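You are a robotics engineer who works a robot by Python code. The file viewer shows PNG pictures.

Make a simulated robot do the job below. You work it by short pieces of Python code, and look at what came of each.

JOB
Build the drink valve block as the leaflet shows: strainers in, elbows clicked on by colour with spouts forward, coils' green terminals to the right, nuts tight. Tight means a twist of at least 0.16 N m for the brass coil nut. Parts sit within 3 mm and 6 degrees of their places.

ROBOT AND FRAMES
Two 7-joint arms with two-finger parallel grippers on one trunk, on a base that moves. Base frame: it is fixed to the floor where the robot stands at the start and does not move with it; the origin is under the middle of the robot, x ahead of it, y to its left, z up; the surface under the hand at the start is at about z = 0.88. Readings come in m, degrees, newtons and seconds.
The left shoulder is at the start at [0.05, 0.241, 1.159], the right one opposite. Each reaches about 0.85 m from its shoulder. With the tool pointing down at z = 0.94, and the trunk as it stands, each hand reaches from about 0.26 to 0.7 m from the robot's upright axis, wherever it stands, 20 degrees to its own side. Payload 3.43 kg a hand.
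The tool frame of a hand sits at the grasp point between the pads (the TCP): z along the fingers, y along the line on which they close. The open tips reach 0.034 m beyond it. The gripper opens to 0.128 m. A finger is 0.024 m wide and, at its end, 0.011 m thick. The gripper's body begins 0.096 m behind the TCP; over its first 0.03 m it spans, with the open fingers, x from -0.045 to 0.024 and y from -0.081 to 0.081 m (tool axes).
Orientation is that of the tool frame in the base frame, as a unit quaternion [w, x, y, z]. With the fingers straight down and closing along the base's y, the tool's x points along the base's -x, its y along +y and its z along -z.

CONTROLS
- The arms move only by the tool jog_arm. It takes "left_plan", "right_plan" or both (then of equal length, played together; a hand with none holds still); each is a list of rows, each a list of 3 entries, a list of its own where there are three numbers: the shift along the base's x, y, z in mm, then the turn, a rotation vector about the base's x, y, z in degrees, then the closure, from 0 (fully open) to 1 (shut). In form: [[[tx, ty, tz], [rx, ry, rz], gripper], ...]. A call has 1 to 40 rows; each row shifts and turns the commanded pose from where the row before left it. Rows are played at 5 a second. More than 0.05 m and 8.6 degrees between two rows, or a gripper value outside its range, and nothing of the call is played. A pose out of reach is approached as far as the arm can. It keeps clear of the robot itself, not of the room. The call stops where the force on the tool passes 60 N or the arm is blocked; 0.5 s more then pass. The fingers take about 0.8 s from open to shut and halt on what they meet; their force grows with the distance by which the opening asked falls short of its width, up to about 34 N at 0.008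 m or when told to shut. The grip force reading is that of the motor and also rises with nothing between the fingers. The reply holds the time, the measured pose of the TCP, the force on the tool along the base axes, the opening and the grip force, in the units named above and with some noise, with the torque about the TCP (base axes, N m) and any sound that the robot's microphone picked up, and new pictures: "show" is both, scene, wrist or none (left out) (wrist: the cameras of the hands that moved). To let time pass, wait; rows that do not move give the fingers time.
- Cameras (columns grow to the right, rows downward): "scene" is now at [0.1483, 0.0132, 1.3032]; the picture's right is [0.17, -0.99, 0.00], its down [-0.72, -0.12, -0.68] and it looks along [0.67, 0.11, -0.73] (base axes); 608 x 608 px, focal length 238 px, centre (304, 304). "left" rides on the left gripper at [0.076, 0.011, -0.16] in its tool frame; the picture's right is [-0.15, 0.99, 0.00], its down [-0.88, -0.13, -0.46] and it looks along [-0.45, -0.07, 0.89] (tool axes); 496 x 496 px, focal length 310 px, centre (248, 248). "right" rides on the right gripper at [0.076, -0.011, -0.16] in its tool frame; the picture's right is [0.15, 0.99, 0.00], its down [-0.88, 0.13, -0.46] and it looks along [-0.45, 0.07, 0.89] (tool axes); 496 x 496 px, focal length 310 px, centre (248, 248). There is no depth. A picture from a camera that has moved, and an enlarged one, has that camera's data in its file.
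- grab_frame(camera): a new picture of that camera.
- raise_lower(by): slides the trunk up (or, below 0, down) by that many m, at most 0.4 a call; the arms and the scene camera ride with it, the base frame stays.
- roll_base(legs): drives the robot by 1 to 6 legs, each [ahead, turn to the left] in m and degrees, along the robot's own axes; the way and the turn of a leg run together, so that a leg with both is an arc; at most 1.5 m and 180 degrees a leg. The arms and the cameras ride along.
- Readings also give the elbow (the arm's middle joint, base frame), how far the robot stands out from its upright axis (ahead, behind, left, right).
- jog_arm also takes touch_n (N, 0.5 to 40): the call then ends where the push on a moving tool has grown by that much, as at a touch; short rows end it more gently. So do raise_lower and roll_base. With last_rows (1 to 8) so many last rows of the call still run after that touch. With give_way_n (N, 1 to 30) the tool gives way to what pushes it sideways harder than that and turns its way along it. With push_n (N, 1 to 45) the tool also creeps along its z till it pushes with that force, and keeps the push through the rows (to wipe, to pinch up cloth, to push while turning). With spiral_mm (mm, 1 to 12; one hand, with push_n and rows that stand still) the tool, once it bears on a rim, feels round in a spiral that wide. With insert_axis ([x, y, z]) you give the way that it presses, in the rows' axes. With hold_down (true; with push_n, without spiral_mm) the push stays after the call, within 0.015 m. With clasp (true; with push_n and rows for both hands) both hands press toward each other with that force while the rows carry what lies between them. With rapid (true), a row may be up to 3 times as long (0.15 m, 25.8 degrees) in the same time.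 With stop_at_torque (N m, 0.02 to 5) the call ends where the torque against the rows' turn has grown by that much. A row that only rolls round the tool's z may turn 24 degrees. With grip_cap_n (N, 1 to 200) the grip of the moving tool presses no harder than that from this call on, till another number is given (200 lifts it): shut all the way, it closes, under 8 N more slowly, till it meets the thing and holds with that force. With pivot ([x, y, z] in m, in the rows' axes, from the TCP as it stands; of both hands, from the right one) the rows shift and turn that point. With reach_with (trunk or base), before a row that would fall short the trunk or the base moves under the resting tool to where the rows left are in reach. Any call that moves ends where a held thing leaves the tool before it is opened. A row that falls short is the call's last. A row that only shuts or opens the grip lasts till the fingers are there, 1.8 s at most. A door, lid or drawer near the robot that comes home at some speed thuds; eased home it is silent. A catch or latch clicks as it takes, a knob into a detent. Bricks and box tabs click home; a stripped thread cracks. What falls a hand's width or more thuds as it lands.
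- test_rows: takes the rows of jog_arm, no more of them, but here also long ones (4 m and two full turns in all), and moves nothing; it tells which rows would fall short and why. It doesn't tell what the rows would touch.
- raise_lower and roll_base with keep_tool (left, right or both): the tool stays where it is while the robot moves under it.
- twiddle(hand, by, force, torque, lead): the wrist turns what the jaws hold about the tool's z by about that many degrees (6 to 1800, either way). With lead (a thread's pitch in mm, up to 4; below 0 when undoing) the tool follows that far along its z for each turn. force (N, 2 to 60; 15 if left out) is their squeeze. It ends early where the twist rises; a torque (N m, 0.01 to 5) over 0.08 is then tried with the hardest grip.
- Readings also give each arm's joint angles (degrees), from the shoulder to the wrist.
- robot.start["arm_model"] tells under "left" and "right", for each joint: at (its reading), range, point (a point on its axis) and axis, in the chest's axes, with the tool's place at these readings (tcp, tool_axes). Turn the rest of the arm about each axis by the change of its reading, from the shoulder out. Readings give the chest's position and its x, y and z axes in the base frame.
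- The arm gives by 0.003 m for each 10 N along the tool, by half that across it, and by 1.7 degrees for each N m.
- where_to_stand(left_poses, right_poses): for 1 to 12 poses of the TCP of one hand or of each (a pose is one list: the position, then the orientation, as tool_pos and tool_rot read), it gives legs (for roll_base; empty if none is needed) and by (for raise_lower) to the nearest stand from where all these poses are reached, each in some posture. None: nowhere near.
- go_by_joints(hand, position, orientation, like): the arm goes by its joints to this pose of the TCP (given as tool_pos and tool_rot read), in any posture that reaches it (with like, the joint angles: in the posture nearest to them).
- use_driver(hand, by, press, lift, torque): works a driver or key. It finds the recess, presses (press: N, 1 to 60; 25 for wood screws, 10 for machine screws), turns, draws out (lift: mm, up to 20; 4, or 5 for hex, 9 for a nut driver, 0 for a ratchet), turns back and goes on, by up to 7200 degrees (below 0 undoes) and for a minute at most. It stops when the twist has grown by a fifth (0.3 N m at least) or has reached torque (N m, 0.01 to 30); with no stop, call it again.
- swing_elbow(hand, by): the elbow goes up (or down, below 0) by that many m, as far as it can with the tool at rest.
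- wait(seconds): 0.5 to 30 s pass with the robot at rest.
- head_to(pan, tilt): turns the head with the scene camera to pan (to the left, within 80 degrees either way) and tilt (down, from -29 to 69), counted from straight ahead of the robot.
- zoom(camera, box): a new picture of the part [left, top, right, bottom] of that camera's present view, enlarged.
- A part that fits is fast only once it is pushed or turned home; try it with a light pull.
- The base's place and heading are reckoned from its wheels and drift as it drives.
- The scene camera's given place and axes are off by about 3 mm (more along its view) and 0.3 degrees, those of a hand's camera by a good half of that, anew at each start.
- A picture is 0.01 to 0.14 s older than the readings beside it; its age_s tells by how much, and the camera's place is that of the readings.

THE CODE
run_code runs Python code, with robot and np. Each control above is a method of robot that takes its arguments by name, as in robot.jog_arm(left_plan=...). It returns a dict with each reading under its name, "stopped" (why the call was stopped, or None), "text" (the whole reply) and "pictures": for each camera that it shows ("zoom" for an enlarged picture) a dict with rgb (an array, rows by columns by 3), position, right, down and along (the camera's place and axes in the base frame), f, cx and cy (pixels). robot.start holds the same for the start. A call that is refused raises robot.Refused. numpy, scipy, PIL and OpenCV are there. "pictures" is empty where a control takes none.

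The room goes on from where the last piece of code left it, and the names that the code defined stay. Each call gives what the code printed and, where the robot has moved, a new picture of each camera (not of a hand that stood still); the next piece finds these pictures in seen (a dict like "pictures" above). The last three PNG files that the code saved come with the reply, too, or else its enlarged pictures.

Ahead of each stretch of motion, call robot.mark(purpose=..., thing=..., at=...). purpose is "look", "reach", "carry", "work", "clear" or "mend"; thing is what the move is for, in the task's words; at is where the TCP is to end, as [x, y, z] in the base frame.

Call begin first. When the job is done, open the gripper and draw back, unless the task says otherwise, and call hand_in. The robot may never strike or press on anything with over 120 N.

Request:
begin()

```text
The code runs in /workdir/runs/start0.
clock: 0.0
left_tool_pos: [0.3661, 0.2447, 1.2228]
left_tool_rot: [0.0, 0.0, 1.0, 0.0]
left_wrist_force: [0.1, -0.9, -0.1]
left_torque: [0.0, -0.01, -0.01]
left_opening: 0.128
left_grip_force: 0.0
left_joint angles: [-16.2, 141.2, 46.7, 96.5, 141.4, -99.2, 40.0]
left_elbow: [0.1343, 0.4228, 1.3943]
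right_tool_pos: [0.5882, -0.1595, 1.1952]
right_tool_rot: [0.0, 0.0, 1.0, 0.0]
right_wrist_force: [0.5, -0.7, -0.5]
right_torque: [-0.03, 0.02, 0.02]
right_opening: 0.1281
right_grip_force: 0.1
right_joint angles: [118.3, -0.2, -100.8, 15.8, -71.5, 114.3, -162.7]
right_elbow: [0.3263, -0.221, 1.3017]
trunk travel left (down, up): [-0.33, 0.071]
robot x, y, heading: [0.0006, 0.0008, 0.1]
stands out: [0.634, 0.28, 0.499, 0.293]
chest position: [0.0002, -0.0001, 1.1583]
chest axes: [[1.0, 0.0, 0.0], [0.0, 1.0, 0.0], [0.0, 0.0, 1.0]]
head pan, tilt: [9.6, 47.3]
at 0 s; pictures: scene, right, left
```

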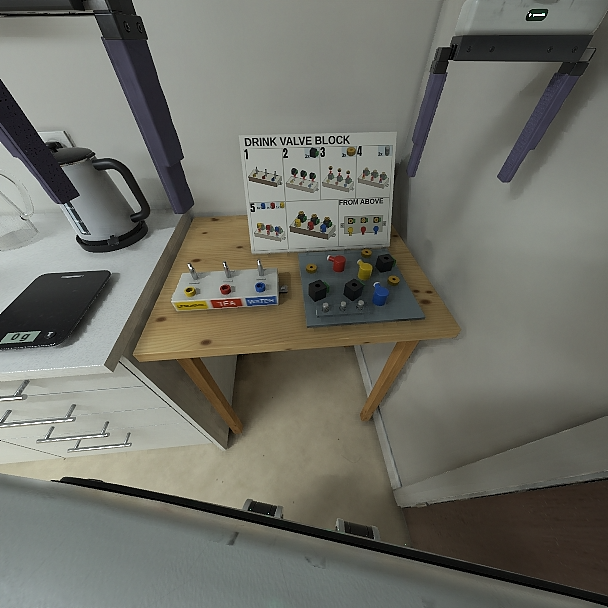

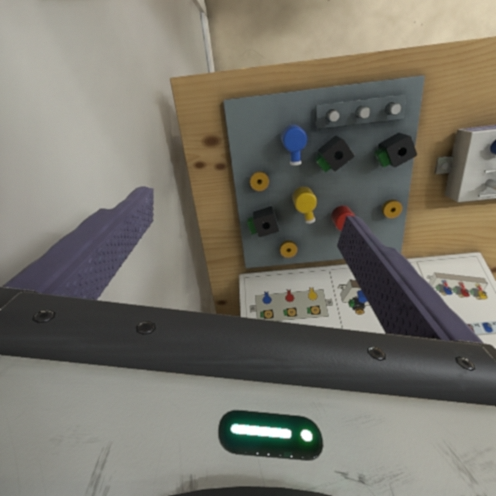

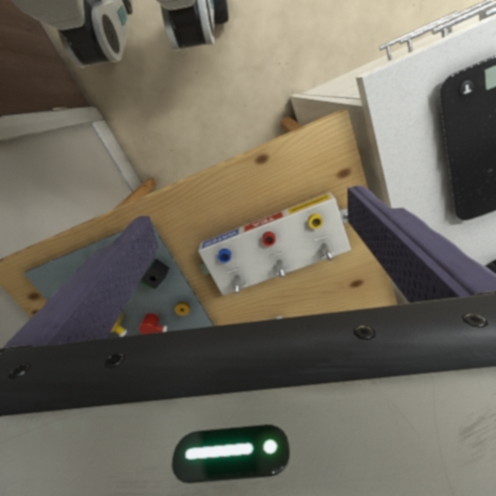

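```python
from PIL import Image
import json
print(robot.start.keys())
def save(p,name):
    Image.fromarray(np.asarray(p['rgb']).astype(np.uint8)).save(name)
z1=robot.zoom(camera='scene',box=[235,125,405,260]); print(z1['text'])
z2=robot.zoom(camera='scene',box=[165,230,295,330])
z3=robot.zoom(camera='scene',box=[295,230,430,335])
for k,p in z1['pictures'].items(): print(k,{a:(b if a!='rgb' else b.shape) for a,b in p.items()})
print(robot.start['arm_model'])
```

```text
dict_keys(['stopped', 'text', 'clock', 'left_tool_pos', 'left_tool_rot', 'left_wrist_force', 'left_torque', 'left_opening', 'left_grip_force', 'left_joint angles', 'left_elbow', 'right_tool_pos', 'right_tool_rot', 'right_wrist_force', 'right_torque', 'right_opening', 'right_grip_force', 'right_joint angles', 'right_elbow', 'trunk travel left (down, up)', 'robot x, y, heading', 'stands out', 'chest position', 'chest axes', 'head pan, tilt', 'pictures', 'arm_model'])
3.58 times; it has an f, cx and cy of its own
zoom {'position': array([0.1483, 0.0132, 1.3032]), 'right': array([ 0.1663, -0.9861,  0.    ]), 'down': array([-0.7246, -0.1222, -0.6783]), 'along': array([ 0.6688,  0.1128, -0.7348]), 'f': 852.5, 'cx': 246.8, 'cy': 702.8, 'age_s': 0.045, 'rgb': (608, 608, 3)}
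{'left': {'at': [-16.2, 141.2, 46.69, 96.51, 141.41, -99.2, 40.0], 'range': [[-66.0, 170.0], [-23.0, 147.0], [-147.0, 147.0], [2.0, 144.0], [-164.0, 164.0], [-115.0, 115.0], [-172.0, 172.0]], 'point': [[0.05, 0.1767, 0.0], [0.05, 0.2411, 0.0], [0.0702, 0.2994, 0.0696], [0.1331, 0.424, 0.2369], [0.2118, 0.3743, 0.2677], [0.3661, 0.2448, 0.3003], [0.3661, 0.2448, 0.2453]], 'axis': [[0.0, -1.0, 0.0], [0.9603, 0.0, -0.279], [-0.2175, -0.6266, -0.7484], [0.5788, 0.5346, -0.6158], [-0.7562, 0.6345, -0.1599], [-0.6428, -0.766, 0.0], [-0.0001, 0.0001, 1.0]], 'slides': [False, False, False, False, False, False, False], 'tcp': [0.3661, 0.2448, 0.0643], 'tool_axes': [[-1.0, -0.0001, -0.0001], [-0.0001, 1.0, -0.0001], [0.0001, -0.0001, -1.0]]}, 'right': {'at': [118.34, -0.16, -100.81, 15.79, -71.45, 114.31, -162.67], 'range': [[-66.0, 170.0], [-23.0, 147.0], [-147.0, 147.0], [2.0, 144.0], [-164.0, 164.0], [-115.0, 115.0], [-172.0, 172.0]], 'point': [[0.05, -0.1768, 0.0], [0.05, -0.2412, 0.0], [0.1319, -0.2409, 0.0441], [0.3246, -0.2206, 0.1438], [0.4113, -0.2136, 0.1891], [0.5889, -0.1585, 0.273], [0.5888, -0.1585, 0.218]], 'axis': [[0.0, -1.0, 0.0], [0.4747, 0.0, -0.8802], [0.8802, 0.0028, 0.4747], [-0.4667, 0.1876, 0.8643], [0.8705, 0.27, 0.4115], [-0.2965, 0.955, 0.0006], [-0.0003, 0.0006, -1.0]], 'slides': [False, False, False, False, False, False, False], 'tcp': [0.5888, -0.1584, 0.037], 'tool_axes': [[-1.0, 0.0014, 0.0003], [0.0014, 1.0, 0.0006], [-0.0003, 0.0006, -1.0]]}}
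at 0 s; pictures: 002_zoom.png, 003_zoom.png, 004_zoom.png
```

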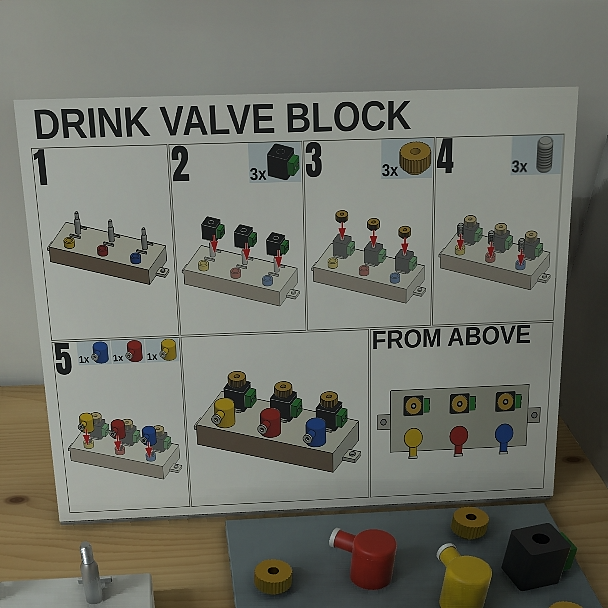

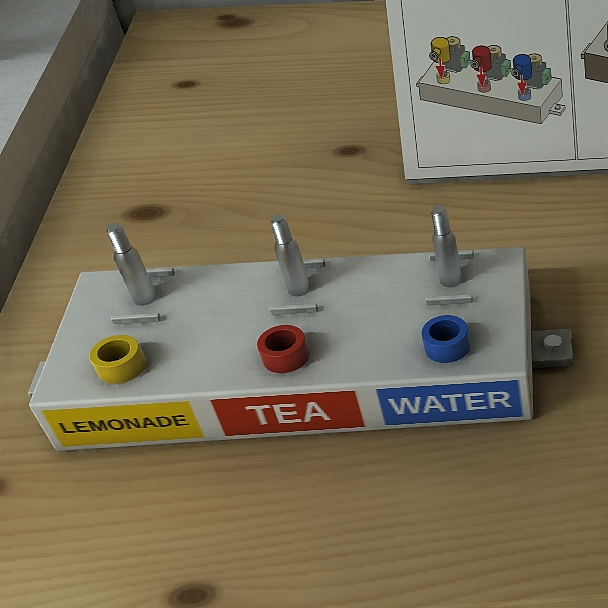

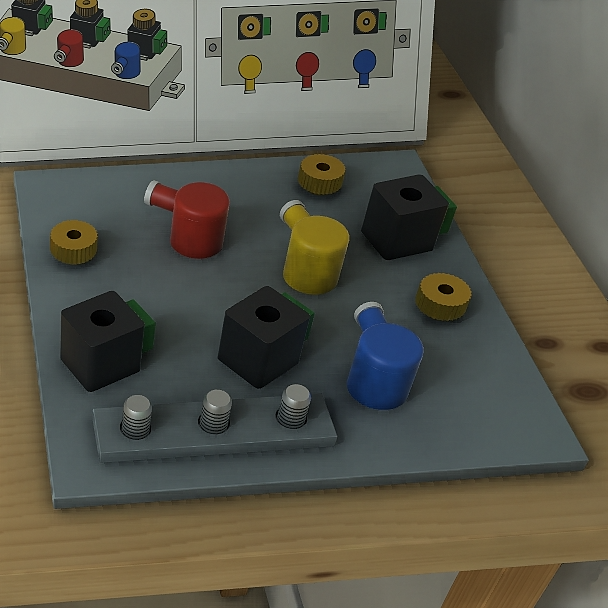

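```python
za=robot.zoom(camera='scene',box=[245,150,325,215])
zb=robot.zoom(camera='scene',box=[315,145,395,210])
zc=robot.zoom(camera='scene',box=[250,195,345,255])
```

```text
at 0 s; pictures: 005_zoom.png, 006_zoom.png, 007_zoom.png
```

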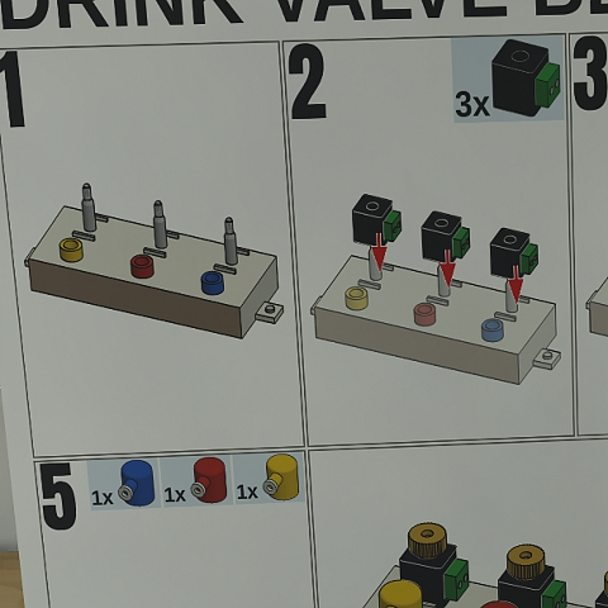

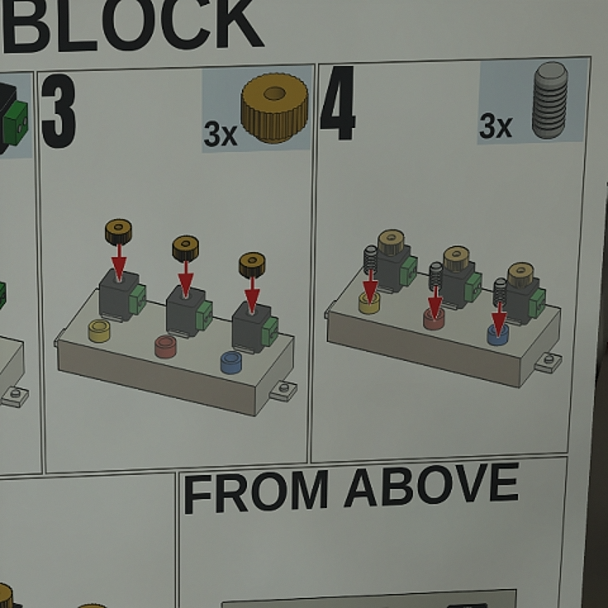

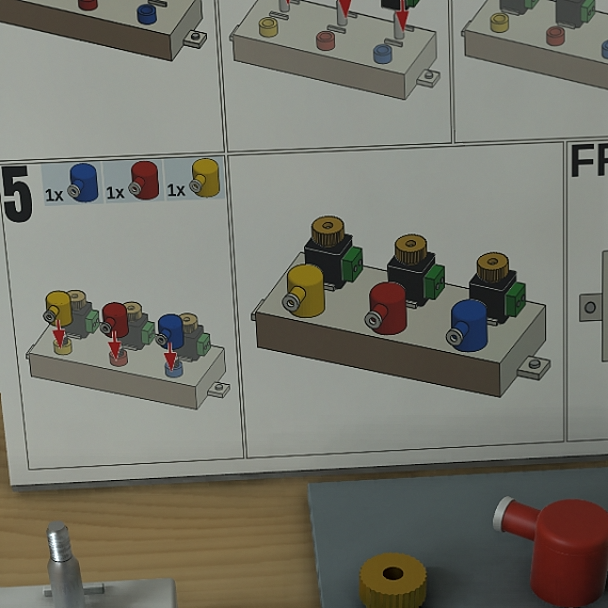

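```python
zr=robot.zoom(camera='right',box=[220,70,430,280])
zl=robot.zoom(camera='left',box=[190,170,360,320])
zs=robot.zoom(camera='scene',box=[335,195,395,250])
for z in (zr,zl):
    for k,p in z['pictures'].items(): print(k,{a:(b if a!='rgb' else b.shape) for a,b in p.items()})
```

```text
zoom {'position': array([ 0.5116, -0.1706,  1.354 ]), 'right': array([-1.444e-01,  9.895e-01, -4.000e-04]), 'down': array([0.881 , 0.1288, 0.4553]), 'along': array([ 0.4505,  0.0655, -0.8903]), 'f': 733.2, 'cx': 66.1, 'cy': 420.4, 'age_s': 0.035, 'rgb': (496, 496, 3)}
zoom {'position': array([0.2897, 0.2551, 1.3822]), 'right': array([0.1454, 0.9893, 0.0012]), 'down': array([ 0.8805, -0.1299,  0.4559]), 'along': array([ 0.4512, -0.0652, -0.89  ]), 'f': 905.7, 'cx': 169.2, 'cy': 256.8, 'age_s': 0.037, 'rgb': (496, 496, 3)}
at 0 s; pictures: 008_zoom.png, 009_zoom.png, 010_zoom.png
```

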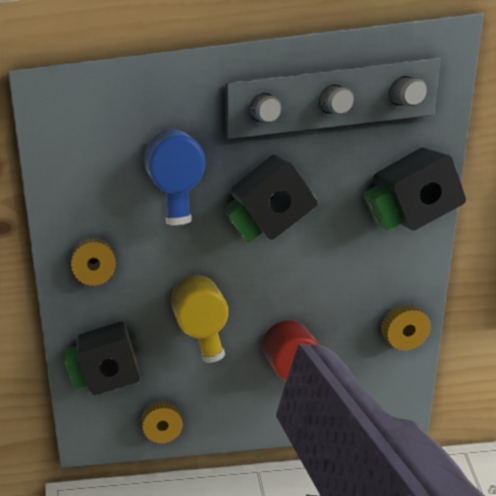

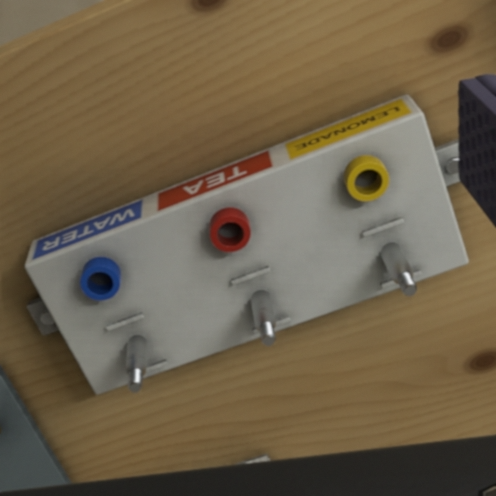

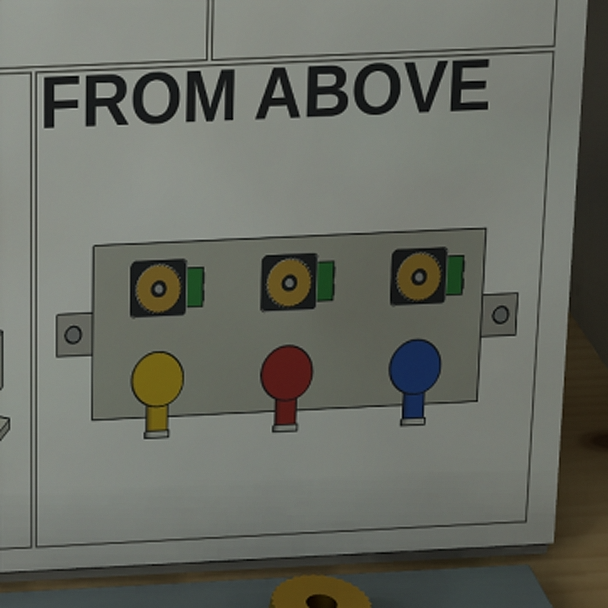

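```python
import cv2
from scipy.spatial.transform import Rotation as Rot
from scipy.optimize import least_squares
def Z(cam,box):
    return robot.zoom(camera=cam,box=[float(b) for b in box])['pictures']['zoom']
def ray(p,u,v):
    d=np.array(p['along'])+np.array(p['right'])*(u-p['cx'])/p['f']+np.array(p['down'])*(v-p['cy'])/p['f']
    return np.array(p['position']),d/np.linalg.norm(d)
def onz(p,u,v,z):
    o,d=ray(p,u,v); return o+d*(z-o[2])/d[2]
def proj(p,X):
    X=np.asarray(X,float)-np.array(p['position'])
    zz=X@np.array(p['along'])
    return np.stack([p['cx']+p['f']*(X@np.array(p['right']))/zz,p['cy']+p['f']*(X@np.array(p['down']))/zz],-1)
def tri(*obs):
    A=np.zeros((3,3));b=np.zeros(3);R=[]
    for p,u,v in obs:
        o,d=ray(p,u,v);M=np.eye(3)-np.outer(d,d);A+=M;b+=M@o;R.append((o,M))
    X=np.linalg.solve(A,b)
    return X,[round(float(np.linalg.norm(M@(X-o))*1000),2) for o,M in R]
np.set_printoptions(precision=4,suppress=True)
S_blk=z2['pictures']['zoom'];S_mat=z3['pictures']['zoom'];R_mat=zr['pictures']['zoom'];L_blk=zl['pictures']['zoom']
S_b1=Z('scene',[168,240,238,310]);S_b2=Z('scene',[218,240,288,310]);L_b1=Z('left',[195,185,355,310])
```

```text
at 0 s; pictures: 011_zoom.png, 012_zoom.png, 013_zoom.png
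```

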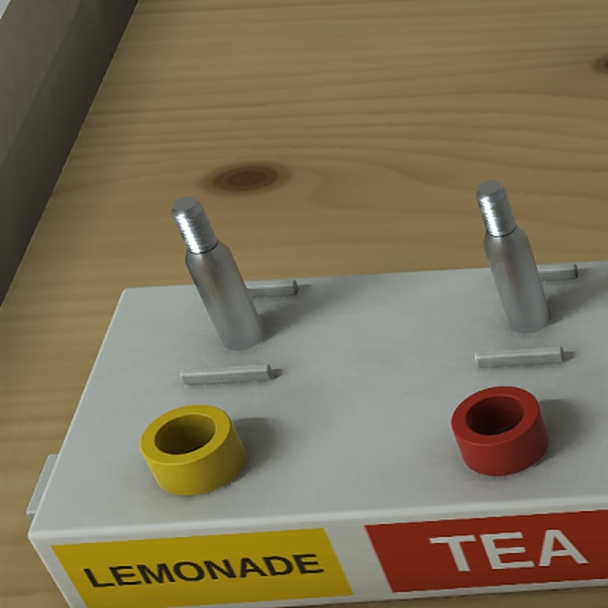

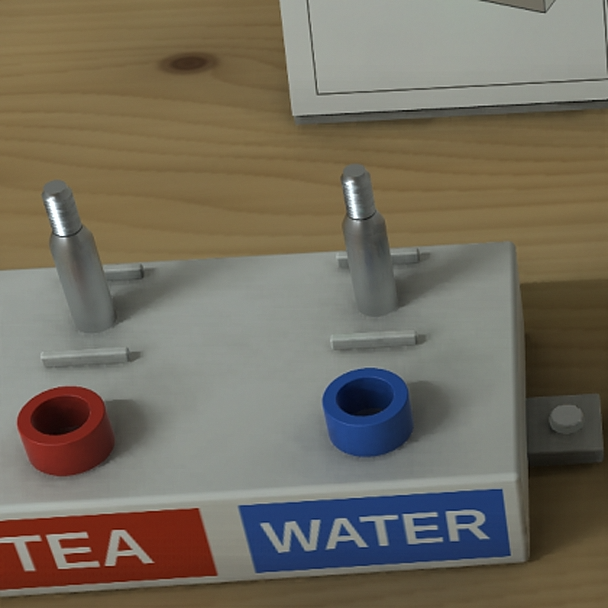

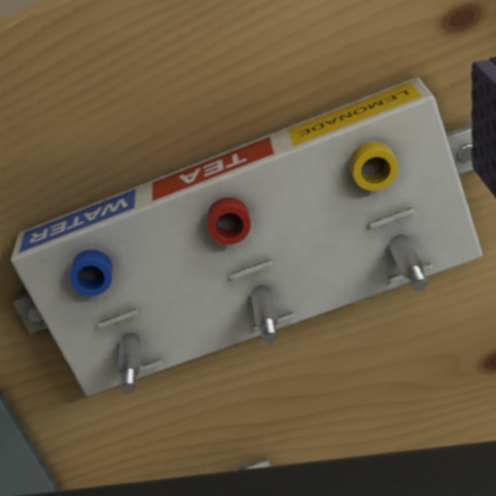

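```python
print('sockY',tri((S_b1,186,433),(L_b1,375,170)))
print('sockR',tri((S_b1,496.5,415),(L_b1,230,224.5)))
print('sockB',tri((S_b2,366,397),(L_b1,90.5,277)))
print('tipY',tri((S_b1,185,205),(L_b1,420,284)))
print('tipR',tri((S_b1,489,188),(L_b1,270,337)))
print('tipB',tri((S_b2,355,172),(L_b1,128,387)))
print('cornerBL',tri((S_b1,124,290),(L_b1,482,255)))
print('cornerFL',tri((S_b1,29,535),(L_b1,433,95)))
print('cornerBR',tri((S_b2,515,242),(L_b1,86,396)))
print('cornerFR',tri((S_b2,526,474),(L_b1,12,260)))
print('knot',tri((S_b1,244,178),(L_b1,493,360)), tri((S_blk,193,594),(L_blk,208,2)))
print('nutL',tri((S_mat,74,235),(R_mat,409,330)))
print('nutF',tri((S_mat,323,167),(R_mat,163,426)))
print('nutR',tri((S_mat,445.5,289),(R_mat,93.5,264)))
print('coilL',tri((S_mat,102,317),(R_mat,431,193)))
print('coilM',tri((S_mat,267.5,314),(R_mat,280.5,202)))
print('coilR',tri((S_mat,411,194),(R_mat,109,368)))
print('str1',tri((S_mat,138,404),(R_mat,412,91)))
print('str2',tri((S_mat,218,398),(R_mat,339,99)))
print('str3',tri((S_mat,297,393),(R_mat,267,108)))
print('mat corners',tri((S_mat,15,172),(R_mat,427,434)),tri((S_mat,417,151),(R_mat,61,467)),tri((S_mat,588,460),(R_mat,10,72)),tri((S_mat,53,500),(R_mat,485,14)))
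```

```text
sockY (array([0.4907, 0.3348, 0.9271]), [0.27, 0.27])
sockR (array([0.5112, 0.258 , 0.9263]), [0.01, 0.01])
sockB (array([0.5306, 0.1802, 0.9274]), [0.32, 0.32])
tipY (array([0.5405, 0.3481, 0.9617]), [0.18, 0.18])
tipR (array([0.5604, 0.2709, 0.9622]), [0.17, 0.17])
tipB (array([0.5805, 0.1935, 0.9622]), [0.12, 0.12])
cornerBL (array([0.5554, 0.3928, 0.9141]), [0.37, 0.37])
cornerFL (array([0.4603, 0.3678, 0.9138]), [0.18, 0.18])
cornerBR (array([0.6151, 0.1614, 0.9156]), [0.51, 0.51])
cornerFR (array([0.5223, 0.1363, 0.9129]), [0.63, 0.63])
knot (array([0.6432, 0.4079, 0.8882]), [1.6, 1.6]) (array([0.3923, 0.2623, 0.8806]), [0.86, 0.86])
nutL (array([0.6428, 0.0749, 0.905 ]), [2.32, 2.32])
nutF (array([ 0.7334, -0.0694,  0.9073]), [2.02, 2.02])
nutR (array([ 0.6288, -0.1352,  0.9069]), [1.6, 1.6])
coilL (array([0.5565, 0.0481, 0.9229]), [2.12, 2.12])
coilM (array([ 0.5736, -0.0361,  0.923 ]), [1.59, 1.59])
coilR (array([ 0.6887, -0.1159,  0.9251]), [1.81, 1.81])
str1 (array([0.5072, 0.023 , 0.9133]), [2.65, 2.65])
str2 (array([ 0.5169, -0.0157,  0.9142]), [2.77, 2.77])
str3 (array([ 0.5271, -0.0539,  0.9143]), [2.55, 2.55])
mat corners (array([0.722 , 0.1252, 0.888 ]), [2.34, 2.34]) (array([ 0.7842, -0.1335,  0.8928]), [1.5, 1.5]) (array([ 0.5299, -0.1999,  0.8899]), [0.75, 0.75]) (array([0.4628, 0.0592, 0.8869]), [1.11, 1.11])
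at 0 s; pictures: none, as the robot has not moved
```

```python
S0=robot.start['pictures']['scene'];L0=robot.start['pictures']['left'];R0=robot.start['pictures']['right']
print('table FL',onz(S0,134,355,0.88),'FR',onz(S0,461,332,0.88),'BL',onz(S0,193,218,0.88))
print('leg L foot',onz(S0,238,433,0),'leg R foot',onz(S0,366,420,0))
print('counter floor corner',onz(S0,228,449,0),onz(S0,0,463,0),onz(S0,237,357,0))
print('counter top corner',tri((S0,105,364),(L0,358,78)))
print('wall floor',onz(S0,355,350,0),onz(S0,398,507,0),onz(S0,607,480,0))
print('wheels',tri((S0,262,503),(L0,188,42)),tri((S0,357,522),(L0,92,58)))
Sl=z1['pictures']['zoom']
bl=onz(Sl,59,521,0.882);br=onz(Sl,553,496,0.882);print('leaflet bottom',bl,br,np.linalg.norm(bl-br))
# top corners: same width
for z in (1.05,1.08,1.1,1.12,1.14):
    a=onz(Sl,14,100,z);b=onz(Sl,578,87,z);print(z,a,b,np.linalg.norm(a-b))
def quat(yaw):
    # tool down; yaw 0 = start orientation
    q=(Rot.from_euler('z',yaw,degrees=True)*Rot.from_quat([0,1,0,0])).as_quat()
    return [float(q[3]),float(q[0]),float(q[1]),float(q[2])]
P=[[0.5405,0.348,0.97],[0.5405,0.348,1.05],[0.49,0.335,0.96],[0.733,-0.069,0.925],[0.733,-0.069,1.0],[0.689,-0.116,0.93],[0.629,-0.135,0.925],[0.507,0.023,0.93]]
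poses=[p+quat(14.5) for p in P]
print(robot.where_to_stand(left_poses=poses)['text'])
print(robot.where_to_stand(right_poses=poses)['text'])
im=Image.fromarray(S0['rgb']).resize((1216,1216),Image.LANCZOS);im.save('s0.png')
```

```text
table FL [0.3384 0.3931 0.88  ] FR [ 0.5085 -0.2731  0.88  ] BL [0.8846 0.5451 0.88  ]
leg L foot [0.4211 0.3913 0.    ] leg R foot [ 0.5882 -0.2354  0.    ]
counter floor corner [0.3471 0.414  0.    ] [0.1192 1.4279 0.    ] [0.8266 0.547  0.    ]
counter top corner (array([0.2978, 0.4017, 0.9144]), [0.33, 0.33])
wall floor [ 0.9982 -0.1701  0.    ] [ 0.2648 -0.3642  0.    ] [ 0.5124 -1.2849  0.    ]
wheels (array([0.1697, 0.1282, 0.4933]), [0.19, 0.19]) (array([ 0.1707, -0.115 ,  0.4918]), [4.21, 4.21])
leaflet bottom [0.7098 0.2673 0.882 ] [ 0.8162 -0.1432  0.882 ] 0.4241228615394705
1.05 [1.2753 0.4781 1.05  ] [ 1.4481 -0.1751  1.05  ] 0.6755947985456354
1.08 [1.1417 0.423  1.08  ] [ 1.2941 -0.1527  1.08  ] 0.5955480214667687
1.1 [1.0527 0.3863 1.1   ] [ 1.1914 -0.1379  1.1   ] 0.5421835034141909
1.12 [0.9637 0.3495 1.12  ] [ 1.0887 -0.123   1.12  ] 0.4888189853616128
1.14 [0.8747 0.3128 1.14  ] [ 0.9861 -0.1081  1.14  ] 0.4354544673090355
legs: [[0.15, 0.0], [0.0, -30.0]]
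by: 0.0
legs: [[0.0, 45.0], [0.2121, 0.0], [0.0, -30.0]]
by: 0.0
at 0 s; pictures: scene, s0.png
```

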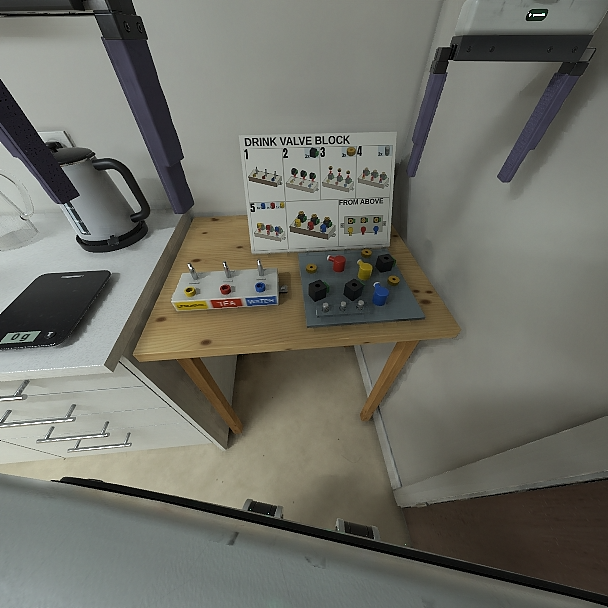

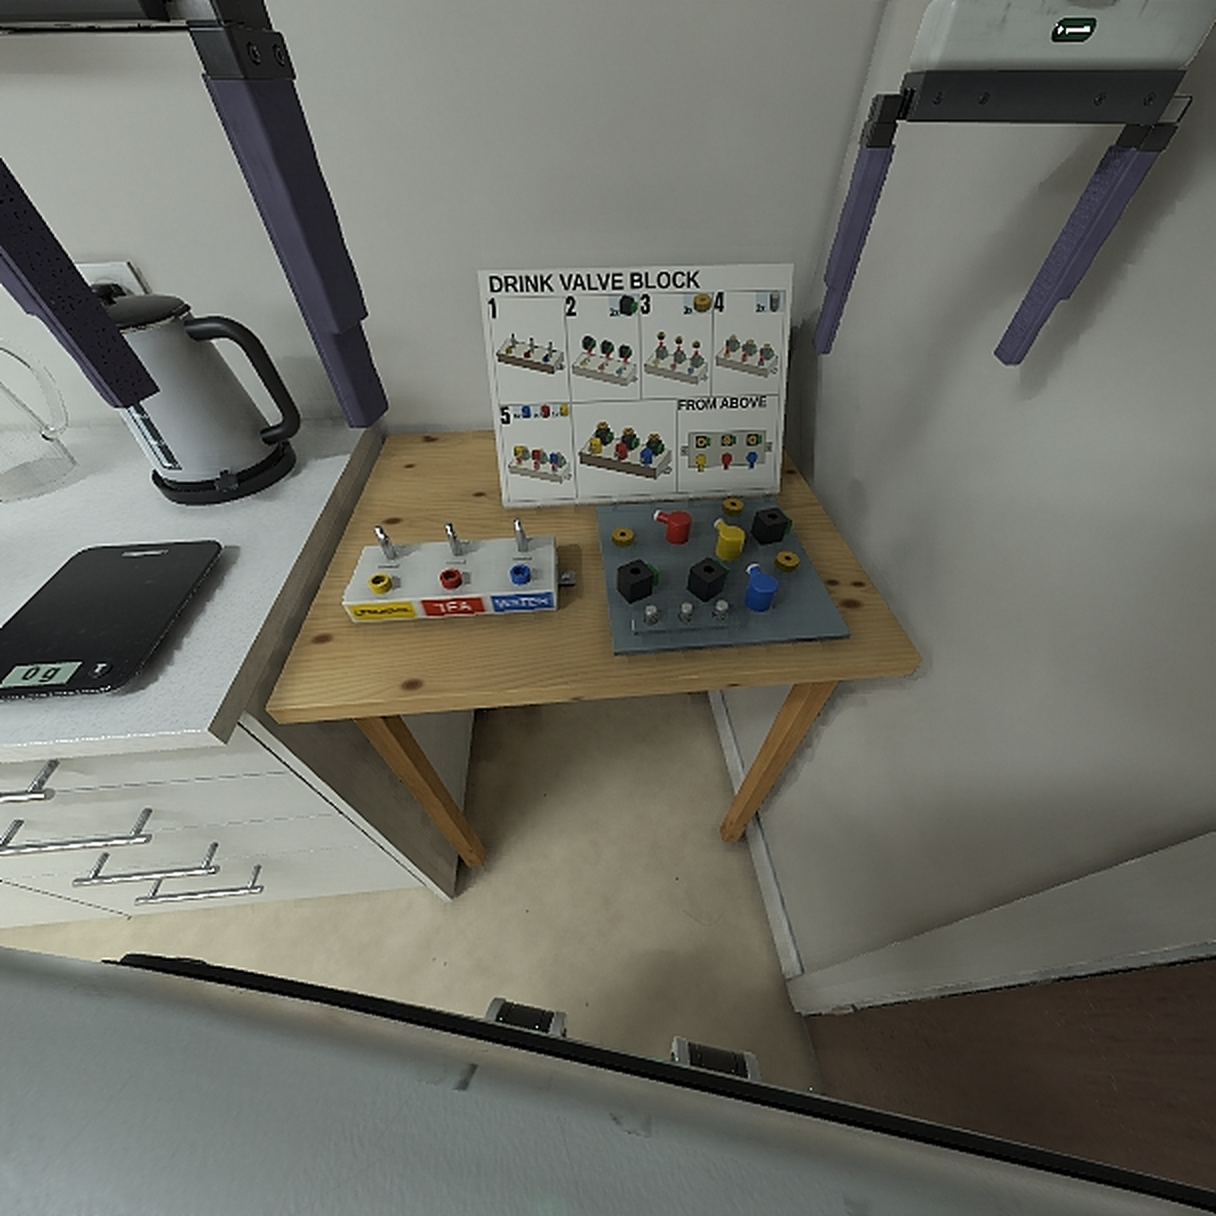

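```python
robot.mark(purpose='look',thing='wall beside the right arm',at=[0.5882,-0.1595,1.1952])
r=robot.head_to(pan=-60,tilt=40);print(r['text']);S_right=r['pictures']['scene']
```

```text
clock: 1.8
left_tool_pos: [0.3661, 0.2447, 1.2228]
left_tool_rot: [0.0, 0.0, 1.0, 0.0]
left_wrist_force: [-1.1, -0.8, -0.1]
left_torque: [0.0, 0.0, 0.0]
left_opening: 0.128
left_grip_force: 0.0
left_joint angles: [-16.2, 141.2, 46.7, 96.5, 141.4, -99.2, 40.0]
left_elbow: [0.1343, 0.4228, 1.3943]
right_tool_pos: [0.5882, -0.1595, 1.1952]
right_tool_rot: [0.0, 0.0, 1.0, 0.0]
right_wrist_force: [0.5, 0.6, 0.1]
right_torque: [0.01, -0.02, 0.0]
right_opening: 0.1281
right_grip_force: 0.1
right_joint angles: [118.3, -0.2, -100.8, 15.8, -71.5, 114.3, -162.7]
right_elbow: [0.3263, -0.221, 1.3017]
trunk travel left (down, up): [-0.33, 0.071]
robot x, y, heading: [0.0006, 0.0008, 0.1]
stands out: [0.634, 0.28, 0.499, 0.293]
chest position: [0.0002, -0.0001, 1.1583]
chest axes: [[1.0, 0.0, 0.0], [0.0, 1.0, 0.0], [0.0, 0.0, 1.0]]
head pan, tilt: [-60.1, 40.1]
at 2 s; pictures: scene
```

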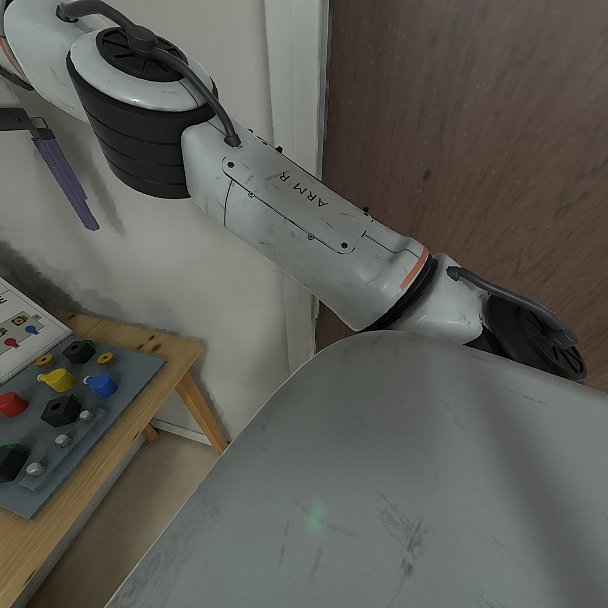

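```python
zz=Z('scene',[270,260,370,380])
AM=robot.start['arm_model']
def fk(side,q):
    m=AM[side];R=np.eye(3);t=np.zeros(3);pts=[]
    for i in range(7):
        p=np.array(m['point'][i]);a=np.array(m['axis'][i]);a=a/np.linalg.norm(a)
        pts.append(R@p+t)
        Ri=Rot.from_rotvec(a*np.radians(q[i]-m['at'][i])).as_matrix()
        t=R@(p-Ri@p)+t;R=R@Ri
    return np.array(pts),R@np.array(m['tcp'])+t,R@np.array(m['tool_axes']).T
for q in ([0,0,0,2,0,0,0],[0,0,0,90,0,0,0],[0,0,-90,90,0,0,0],[30,0,-100,30,-71,60,-162],robot.start['right_joint angles'],[160,0,-100,60,-71,114,-162],[10,0,-100,10,-71,20,-162]):
    p,t,R=fk('right',q);print(q,'elbow',p[3],'wrist',p[5],'tcp',t,'x',R[:,0],'z',R[:,2])
print(robot.test_rows(right_plan=[[[-200,0,0],[0,0,0],0]]))
```

```text
[0, 0, 0, 2, 0, 0, 0] elbow [ 0.07   -0.2412 -0.31  ] wrist [ 0.0605 -0.2412 -0.6105] tcp [ 0.0688 -0.2412 -0.8464] x [-0.9994 -0.0002 -0.0348] z [ 0.0348 -0.0001 -0.9994]
[0, 0, 0, 90, 0, 0, 0] elbow [ 0.07   -0.2412 -0.31  ] wrist [ 0.37   -0.2412 -0.33  ] tcp [ 0.606  -0.2412 -0.3299] x [-0.0001 -0.0001 -1.    ] z [ 1.     -0.0001 -0.0001]
[0, 0, -90, 90, 0, 0, 0] elbow [ 0.05   -0.2211 -0.31  ] wrist [ 0.05    0.0789 -0.33  ] tcp [ 0.05    0.3149 -0.3299] x [ 0.0001 -0.0001 -1.    ] z [ 0.0001  1.     -0.0001]
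[30, 0, -100, 30, -71, 60, -162] elbow [ 0.202  -0.2214 -0.2702] wrist [ 0.3169 -0.0908 -0.5154] tcp [ 0.169  -0.0095 -0.6804] x [-0.7624 -0.085   0.6415] z [-0.6266  0.3445 -0.6991]
[118.3, -0.2, -100.8, 15.8, -71.5, 114.3, -162.7] elbow [ 0.3247 -0.2204  0.1436] wrist [ 0.589  -0.158   0.2726] tcp [ 0.5889 -0.1582  0.0366] x [-1.      0.0004  0.0006] z [-0.0006 -0.0004 -1.    ]
[160, 0, -100, 60, -71, 114, -162] elbow [ 0.1593 -0.2214  0.2901] wrist [0.2574 0.0246 0.4325] tcp [ 0.401  -0.0581  0.2645] x [-0.7386 -0.5782 -0.3467] z [ 0.6085 -0.3504 -0.712 ]
[10, 0, -100, 10, -71, 20, -162] elbow [ 0.1004 -0.2214 -0.3059] wrist [ 0.1467 -0.1895 -0.6013] tcp [ 0.0988 -0.1394 -0.8268] x [-0.8838  0.3805  0.2722] z [-0.2029  0.2126 -0.9558]
{'stopped': None, 'text': 'every row is in reach', 'every row is in reach': '', 'pictures': {}}
at 2 s; pictures: scene, 019_zoom.png
```

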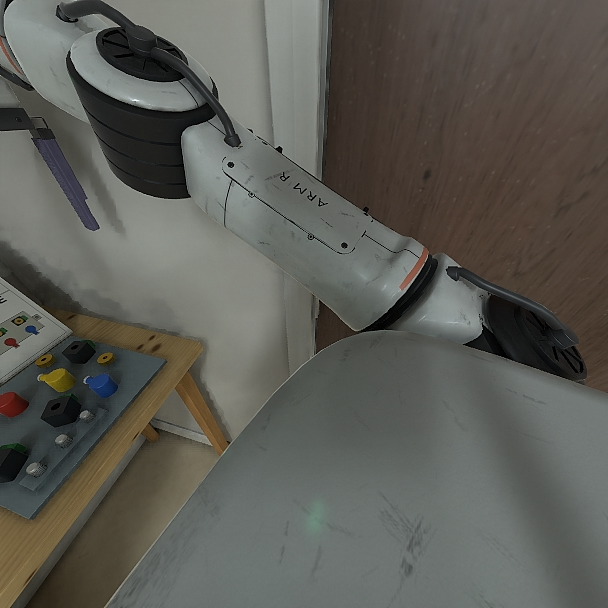

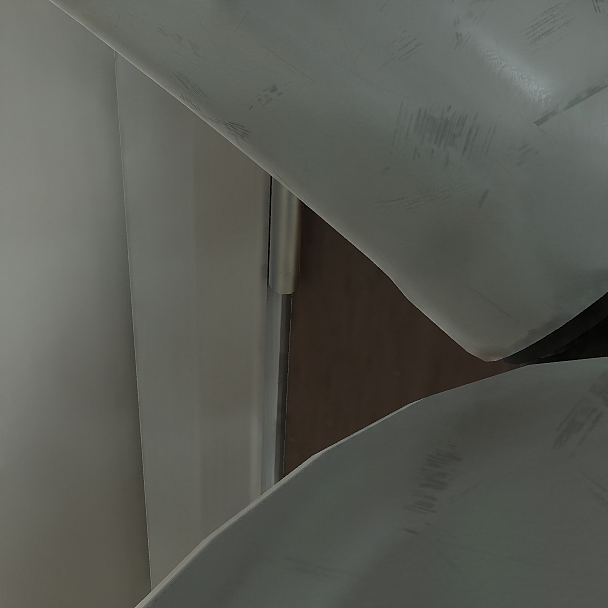

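```python
robot.mark(purpose='look',thing='free space above the table for the right arm',at=[0.5882,-0.1595,1.1952])
r=robot.head_to(pan=-10,tilt=5);S_up=r['pictures']['scene']
for q in ([160,0,-100.8,45,-71.5,105,-162.7],[163,0,-100.8,45,-71.5,100,-160],[163,-5,-100.8,35,-71.5,105,-160]):
    p,t,R=fk('right',q);print(q,'elbow',p[3],'wrist',p[5],'tcp',t,'x',R[:,0],'z',R[:,2])
```

```text
[160, 0, -100.8, 45, -71.5, 105, -162.7] elbow [ 0.1596 -0.2215  0.29  ] wrist [ 0.2719 -0.027   0.4899] tcp [ 0.4406 -0.0597  0.3282] x [-0.6651 -0.4376 -0.6051] z [ 0.7148 -0.1385 -0.6855]
[163, 0, -100.8, 45, -71.5, 100, -160] elbow [ 0.1443 -0.2215  0.2954] wrist [ 0.2459 -0.027   0.5009] tcp [ 0.4334 -0.0456  0.3587] x [-0.5776 -0.4042 -0.7092] z [ 0.7944 -0.0785 -0.6023]
[163, -5, -100.8, 35, -71.5, 105, -160] elbow [ 0.1434 -0.1945  0.2926] wrist [ 0.2424 -0.0198  0.5163] tcp [ 0.4236 -0.0444  0.3671] x [-0.6271 -0.3252 -0.7078] z [ 0.7678 -0.1044 -0.6322]
at 3 s; pictures: scene
```

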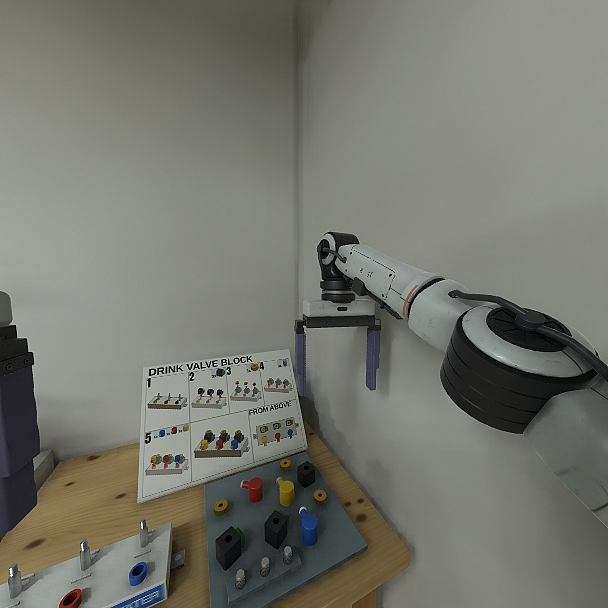

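```python
def q_of(R):
    q=Rot.from_matrix(R).as_quat();return [float(q[3]),float(q[0]),float(q[1]),float(q[2])]
def R_of(q): return Rot.from_quat([q[1],q[2],q[3],q[0]]).as_matrix()
qp=[162,0,-100.8,45,-71.5,95,-160]
p,t,R=fk('right',qp);t=t+np.array([0,0,1.1583]);print(t)
robot.mark(purpose='clear',thing='idle right arm, away from the wall and the parts',at=t.tolist())
r=robot.go_by_joints(hand='right',position=t.tolist(),orientation=q_of(R),like=qp);print(r['text'])
```

```text
[ 0.449  -0.0313  1.5218]
clock: 5.4
left_tool_pos: [0.3664, 0.2447, 1.2228]
left_tool_rot: [0.0, 0.0, 1.0, 0.0]
left_wrist_force: [-0.4, -0.6, 0.0]
left_torque: [0.0, 0.01, -0.01]
left_opening: 0.128
left_grip_force: 0.1
left_joint angles: [-16.2, 141.2, 46.7, 96.4, 141.4, -99.3, 40.0]
left_elbow: [0.1348, 0.4226, 1.3931]
right_tool_pos: [0.4511, -0.0313, 1.5226]
right_tool_rot: [0.45, -0.183, 0.868, -0.106]
right_wrist_force: [1.0, -1.1, -0.4]
right_torque: [0.04, -0.01, -0.02]
right_opening: 0.1281
right_grip_force: 0.1
right_joint angles: [161.1, -0.1, -98.7, 44.2, -73.5, 96.2, -160.4]
right_elbow: [0.1505, -0.2214, 1.4542]
trunk travel left (down, up): [-0.33, 0.071]
robot x, y, heading: [0.0006, 0.0008, 0.1]
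stands out: [0.5, 0.28, 0.499, 0.292]
chest position: [0.0004, -0.0002, 1.158]
chest axes: [[1.0, 0.0, -0.0002], [0.0, 1.0, 0.0001], [0.0002, -0.0001, 1.0]]
head pan, tilt: [-10.0, 5.0]
at 5 s; pictures: scene, right
```

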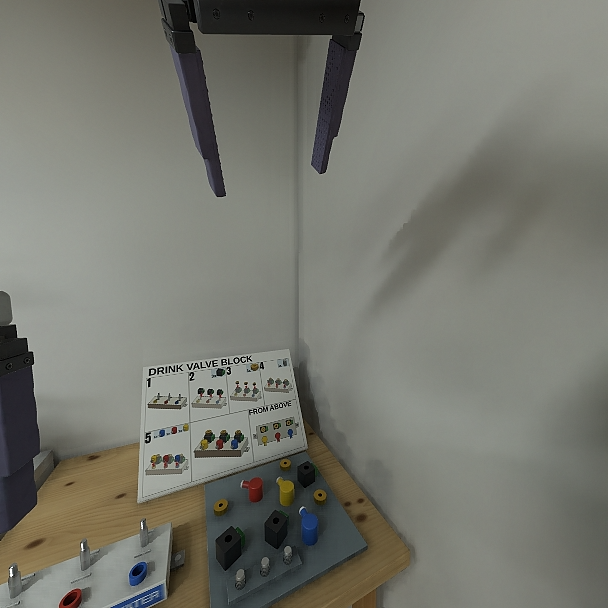

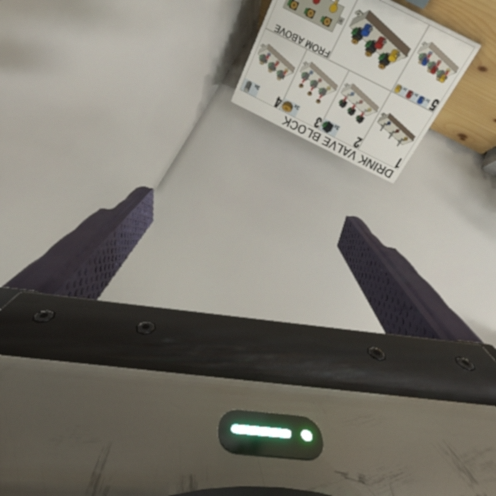

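```python
robot.mark(purpose='reach',thing='stand at the table, valve block and parts in reach',at=[0.558,0.22,1.223])
r=robot.roll_base(legs=[[0.18,-3.0]]);print(r['text'])
robot.mark(purpose='look',thing='valve block and parts',at=list(r['left_tool_pos']))
r=robot.head_to(pan=20,tilt=52);print(r['text']);S1=r['pictures']['scene'];last=r
```

```text
clock: 7.3
left_tool_pos: [0.5581, 0.2241, 1.2226]
left_tool_rot: [-0.001, 0.023, 1.0, 0.0]
left_wrist_force: [0.2, 0.5, 1.0]
left_torque: [-0.02, -0.02, 0.06]
left_opening: 0.128
left_grip_force: 0.1
left_joint angles: [-16.2, 141.2, 46.7, 96.5, 141.4, -99.2, 40.0]
left_elbow: [0.3325, 0.4131, 1.3958]
right_tool_pos: [0.6266, -0.0561, 1.521]
right_tool_rot: [0.451, -0.163, 0.87, -0.116]
right_wrist_force: [0.7, -0.4, 0.3]
right_torque: [0.02, 0.0, -0.02]
right_opening: 0.1281
right_grip_force: 0.1
right_joint angles: [161.2, 0.3, -98.7, 45.4, -73.7, 95.7, -159.8]
right_elbow: [0.3204, -0.2337, 1.4484]
trunk travel left (down, up): [-0.33, 0.071]
robot x, y, heading: [0.1795, -0.0028, -2.5]
stands out: [0.5, 0.28, 0.499, 0.292]
chest position: [0.1805, -0.0038, 1.1591]
chest axes: [[0.999, -0.0458, -0.0004], [0.0458, 0.999, 0.0], [0.0004, 0.0, 1.0]]
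head pan, tilt: [-10.0, 5.0]
clock: 8.8
left_tool_pos: [0.5582, 0.2241, 1.2228]
left_tool_rot: [-0.001, 0.023, 1.0, 0.0]
left_wrist_force: [-0.8, 0.3, -0.6]
left_torque: [-0.03, -0.01, 0.02]
left_opening: 0.128
left_grip_force: 0.0
left_joint angles: [-16.2, 141.2, 46.7, 96.5, 141.4, -99.2, 40.0]
left_elbow: [0.3319, 0.4107, 1.3945]
right_tool_pos: [0.6266, -0.0562, 1.5213]
right_tool_rot: [0.452, -0.163, 0.869, -0.116]
right_wrist_force: [-0.2, -0.4, -0.1]
right_torque: [0.01, 0.02, 0.01]
right_opening: 0.1281
right_grip_force: 0.2
right_joint angles: [161.2, 0.3, -98.7, 45.4, -73.7, 95.7, -159.8]
right_elbow: [0.3229, -0.2344, 1.4498]
trunk travel left (down, up): [-0.33, 0.071]
robot x, y, heading: [0.18, -0.0028, -2.5]
stands out: [0.499, 0.28, 0.499, 0.292]
chest position: [0.1806, -0.0038, 1.1591]
chest axes: [[0.9989, -0.0458, 0.0], [0.0458, 0.9989, 0.0], [0.0, 0.0, 1.0]]
head pan, tilt: [20.1, 51.9]
at 9 s; pictures: scene, right, left
```

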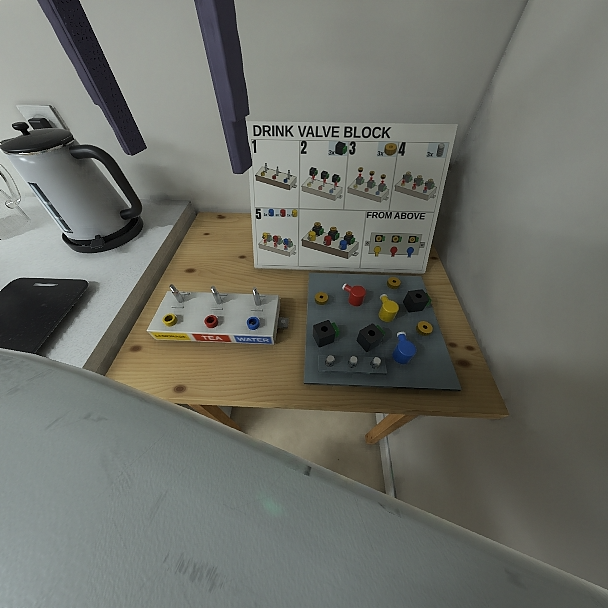

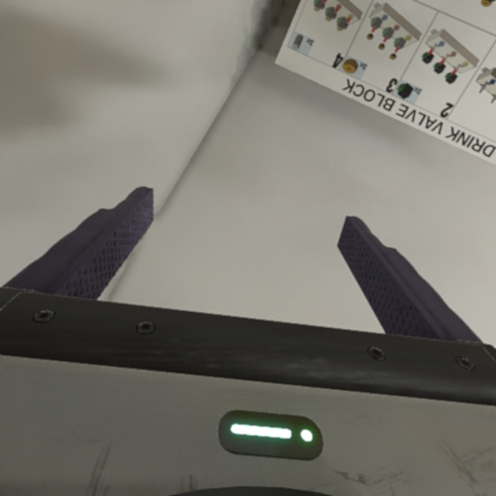

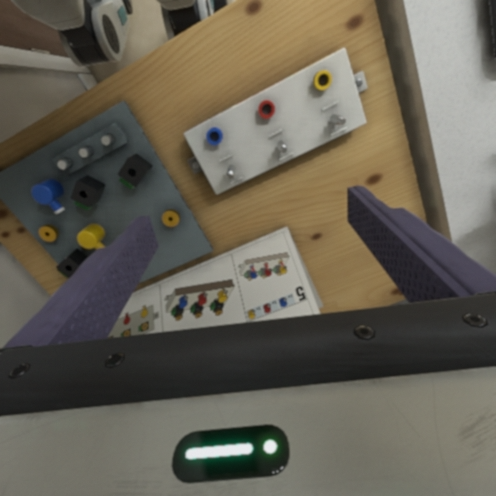

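```python
S2a=Z('scene',[142,262,232,352]);S2b=Z('scene',[200,262,290,352]);L2a=Z('left',[178,30,372,200])
```

```text
at 9 s; pictures: 029_zoom.png, 030_zoom.png, 031_zoom.png
```

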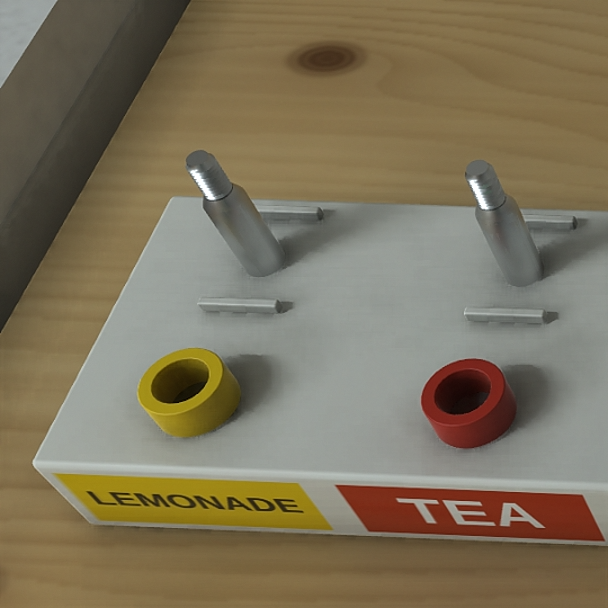

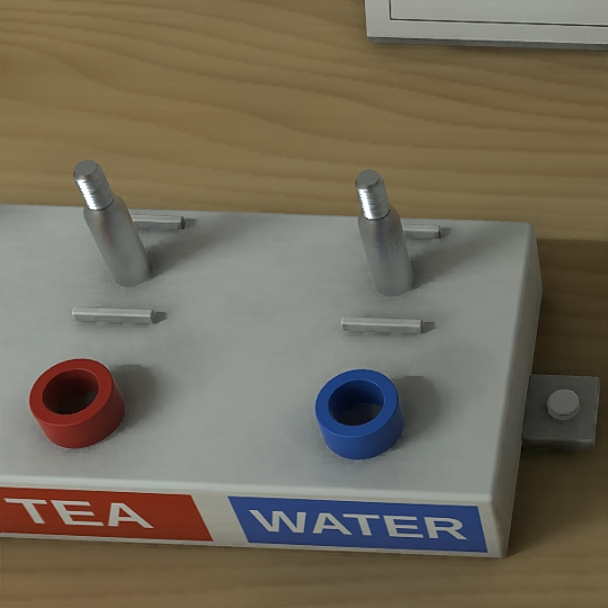

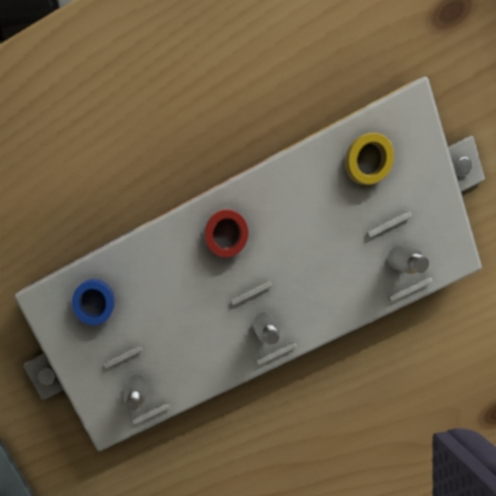

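```python
S2c=Z('scene',[300,285,395,380]);S2d=Z('scene',[340,270,440,370]);L2b=Z('left',[20,110,190,280])
```

```text
at 9 s; pictures: 032_zoom.png, 033_zoom.png, 034_zoom.png
```

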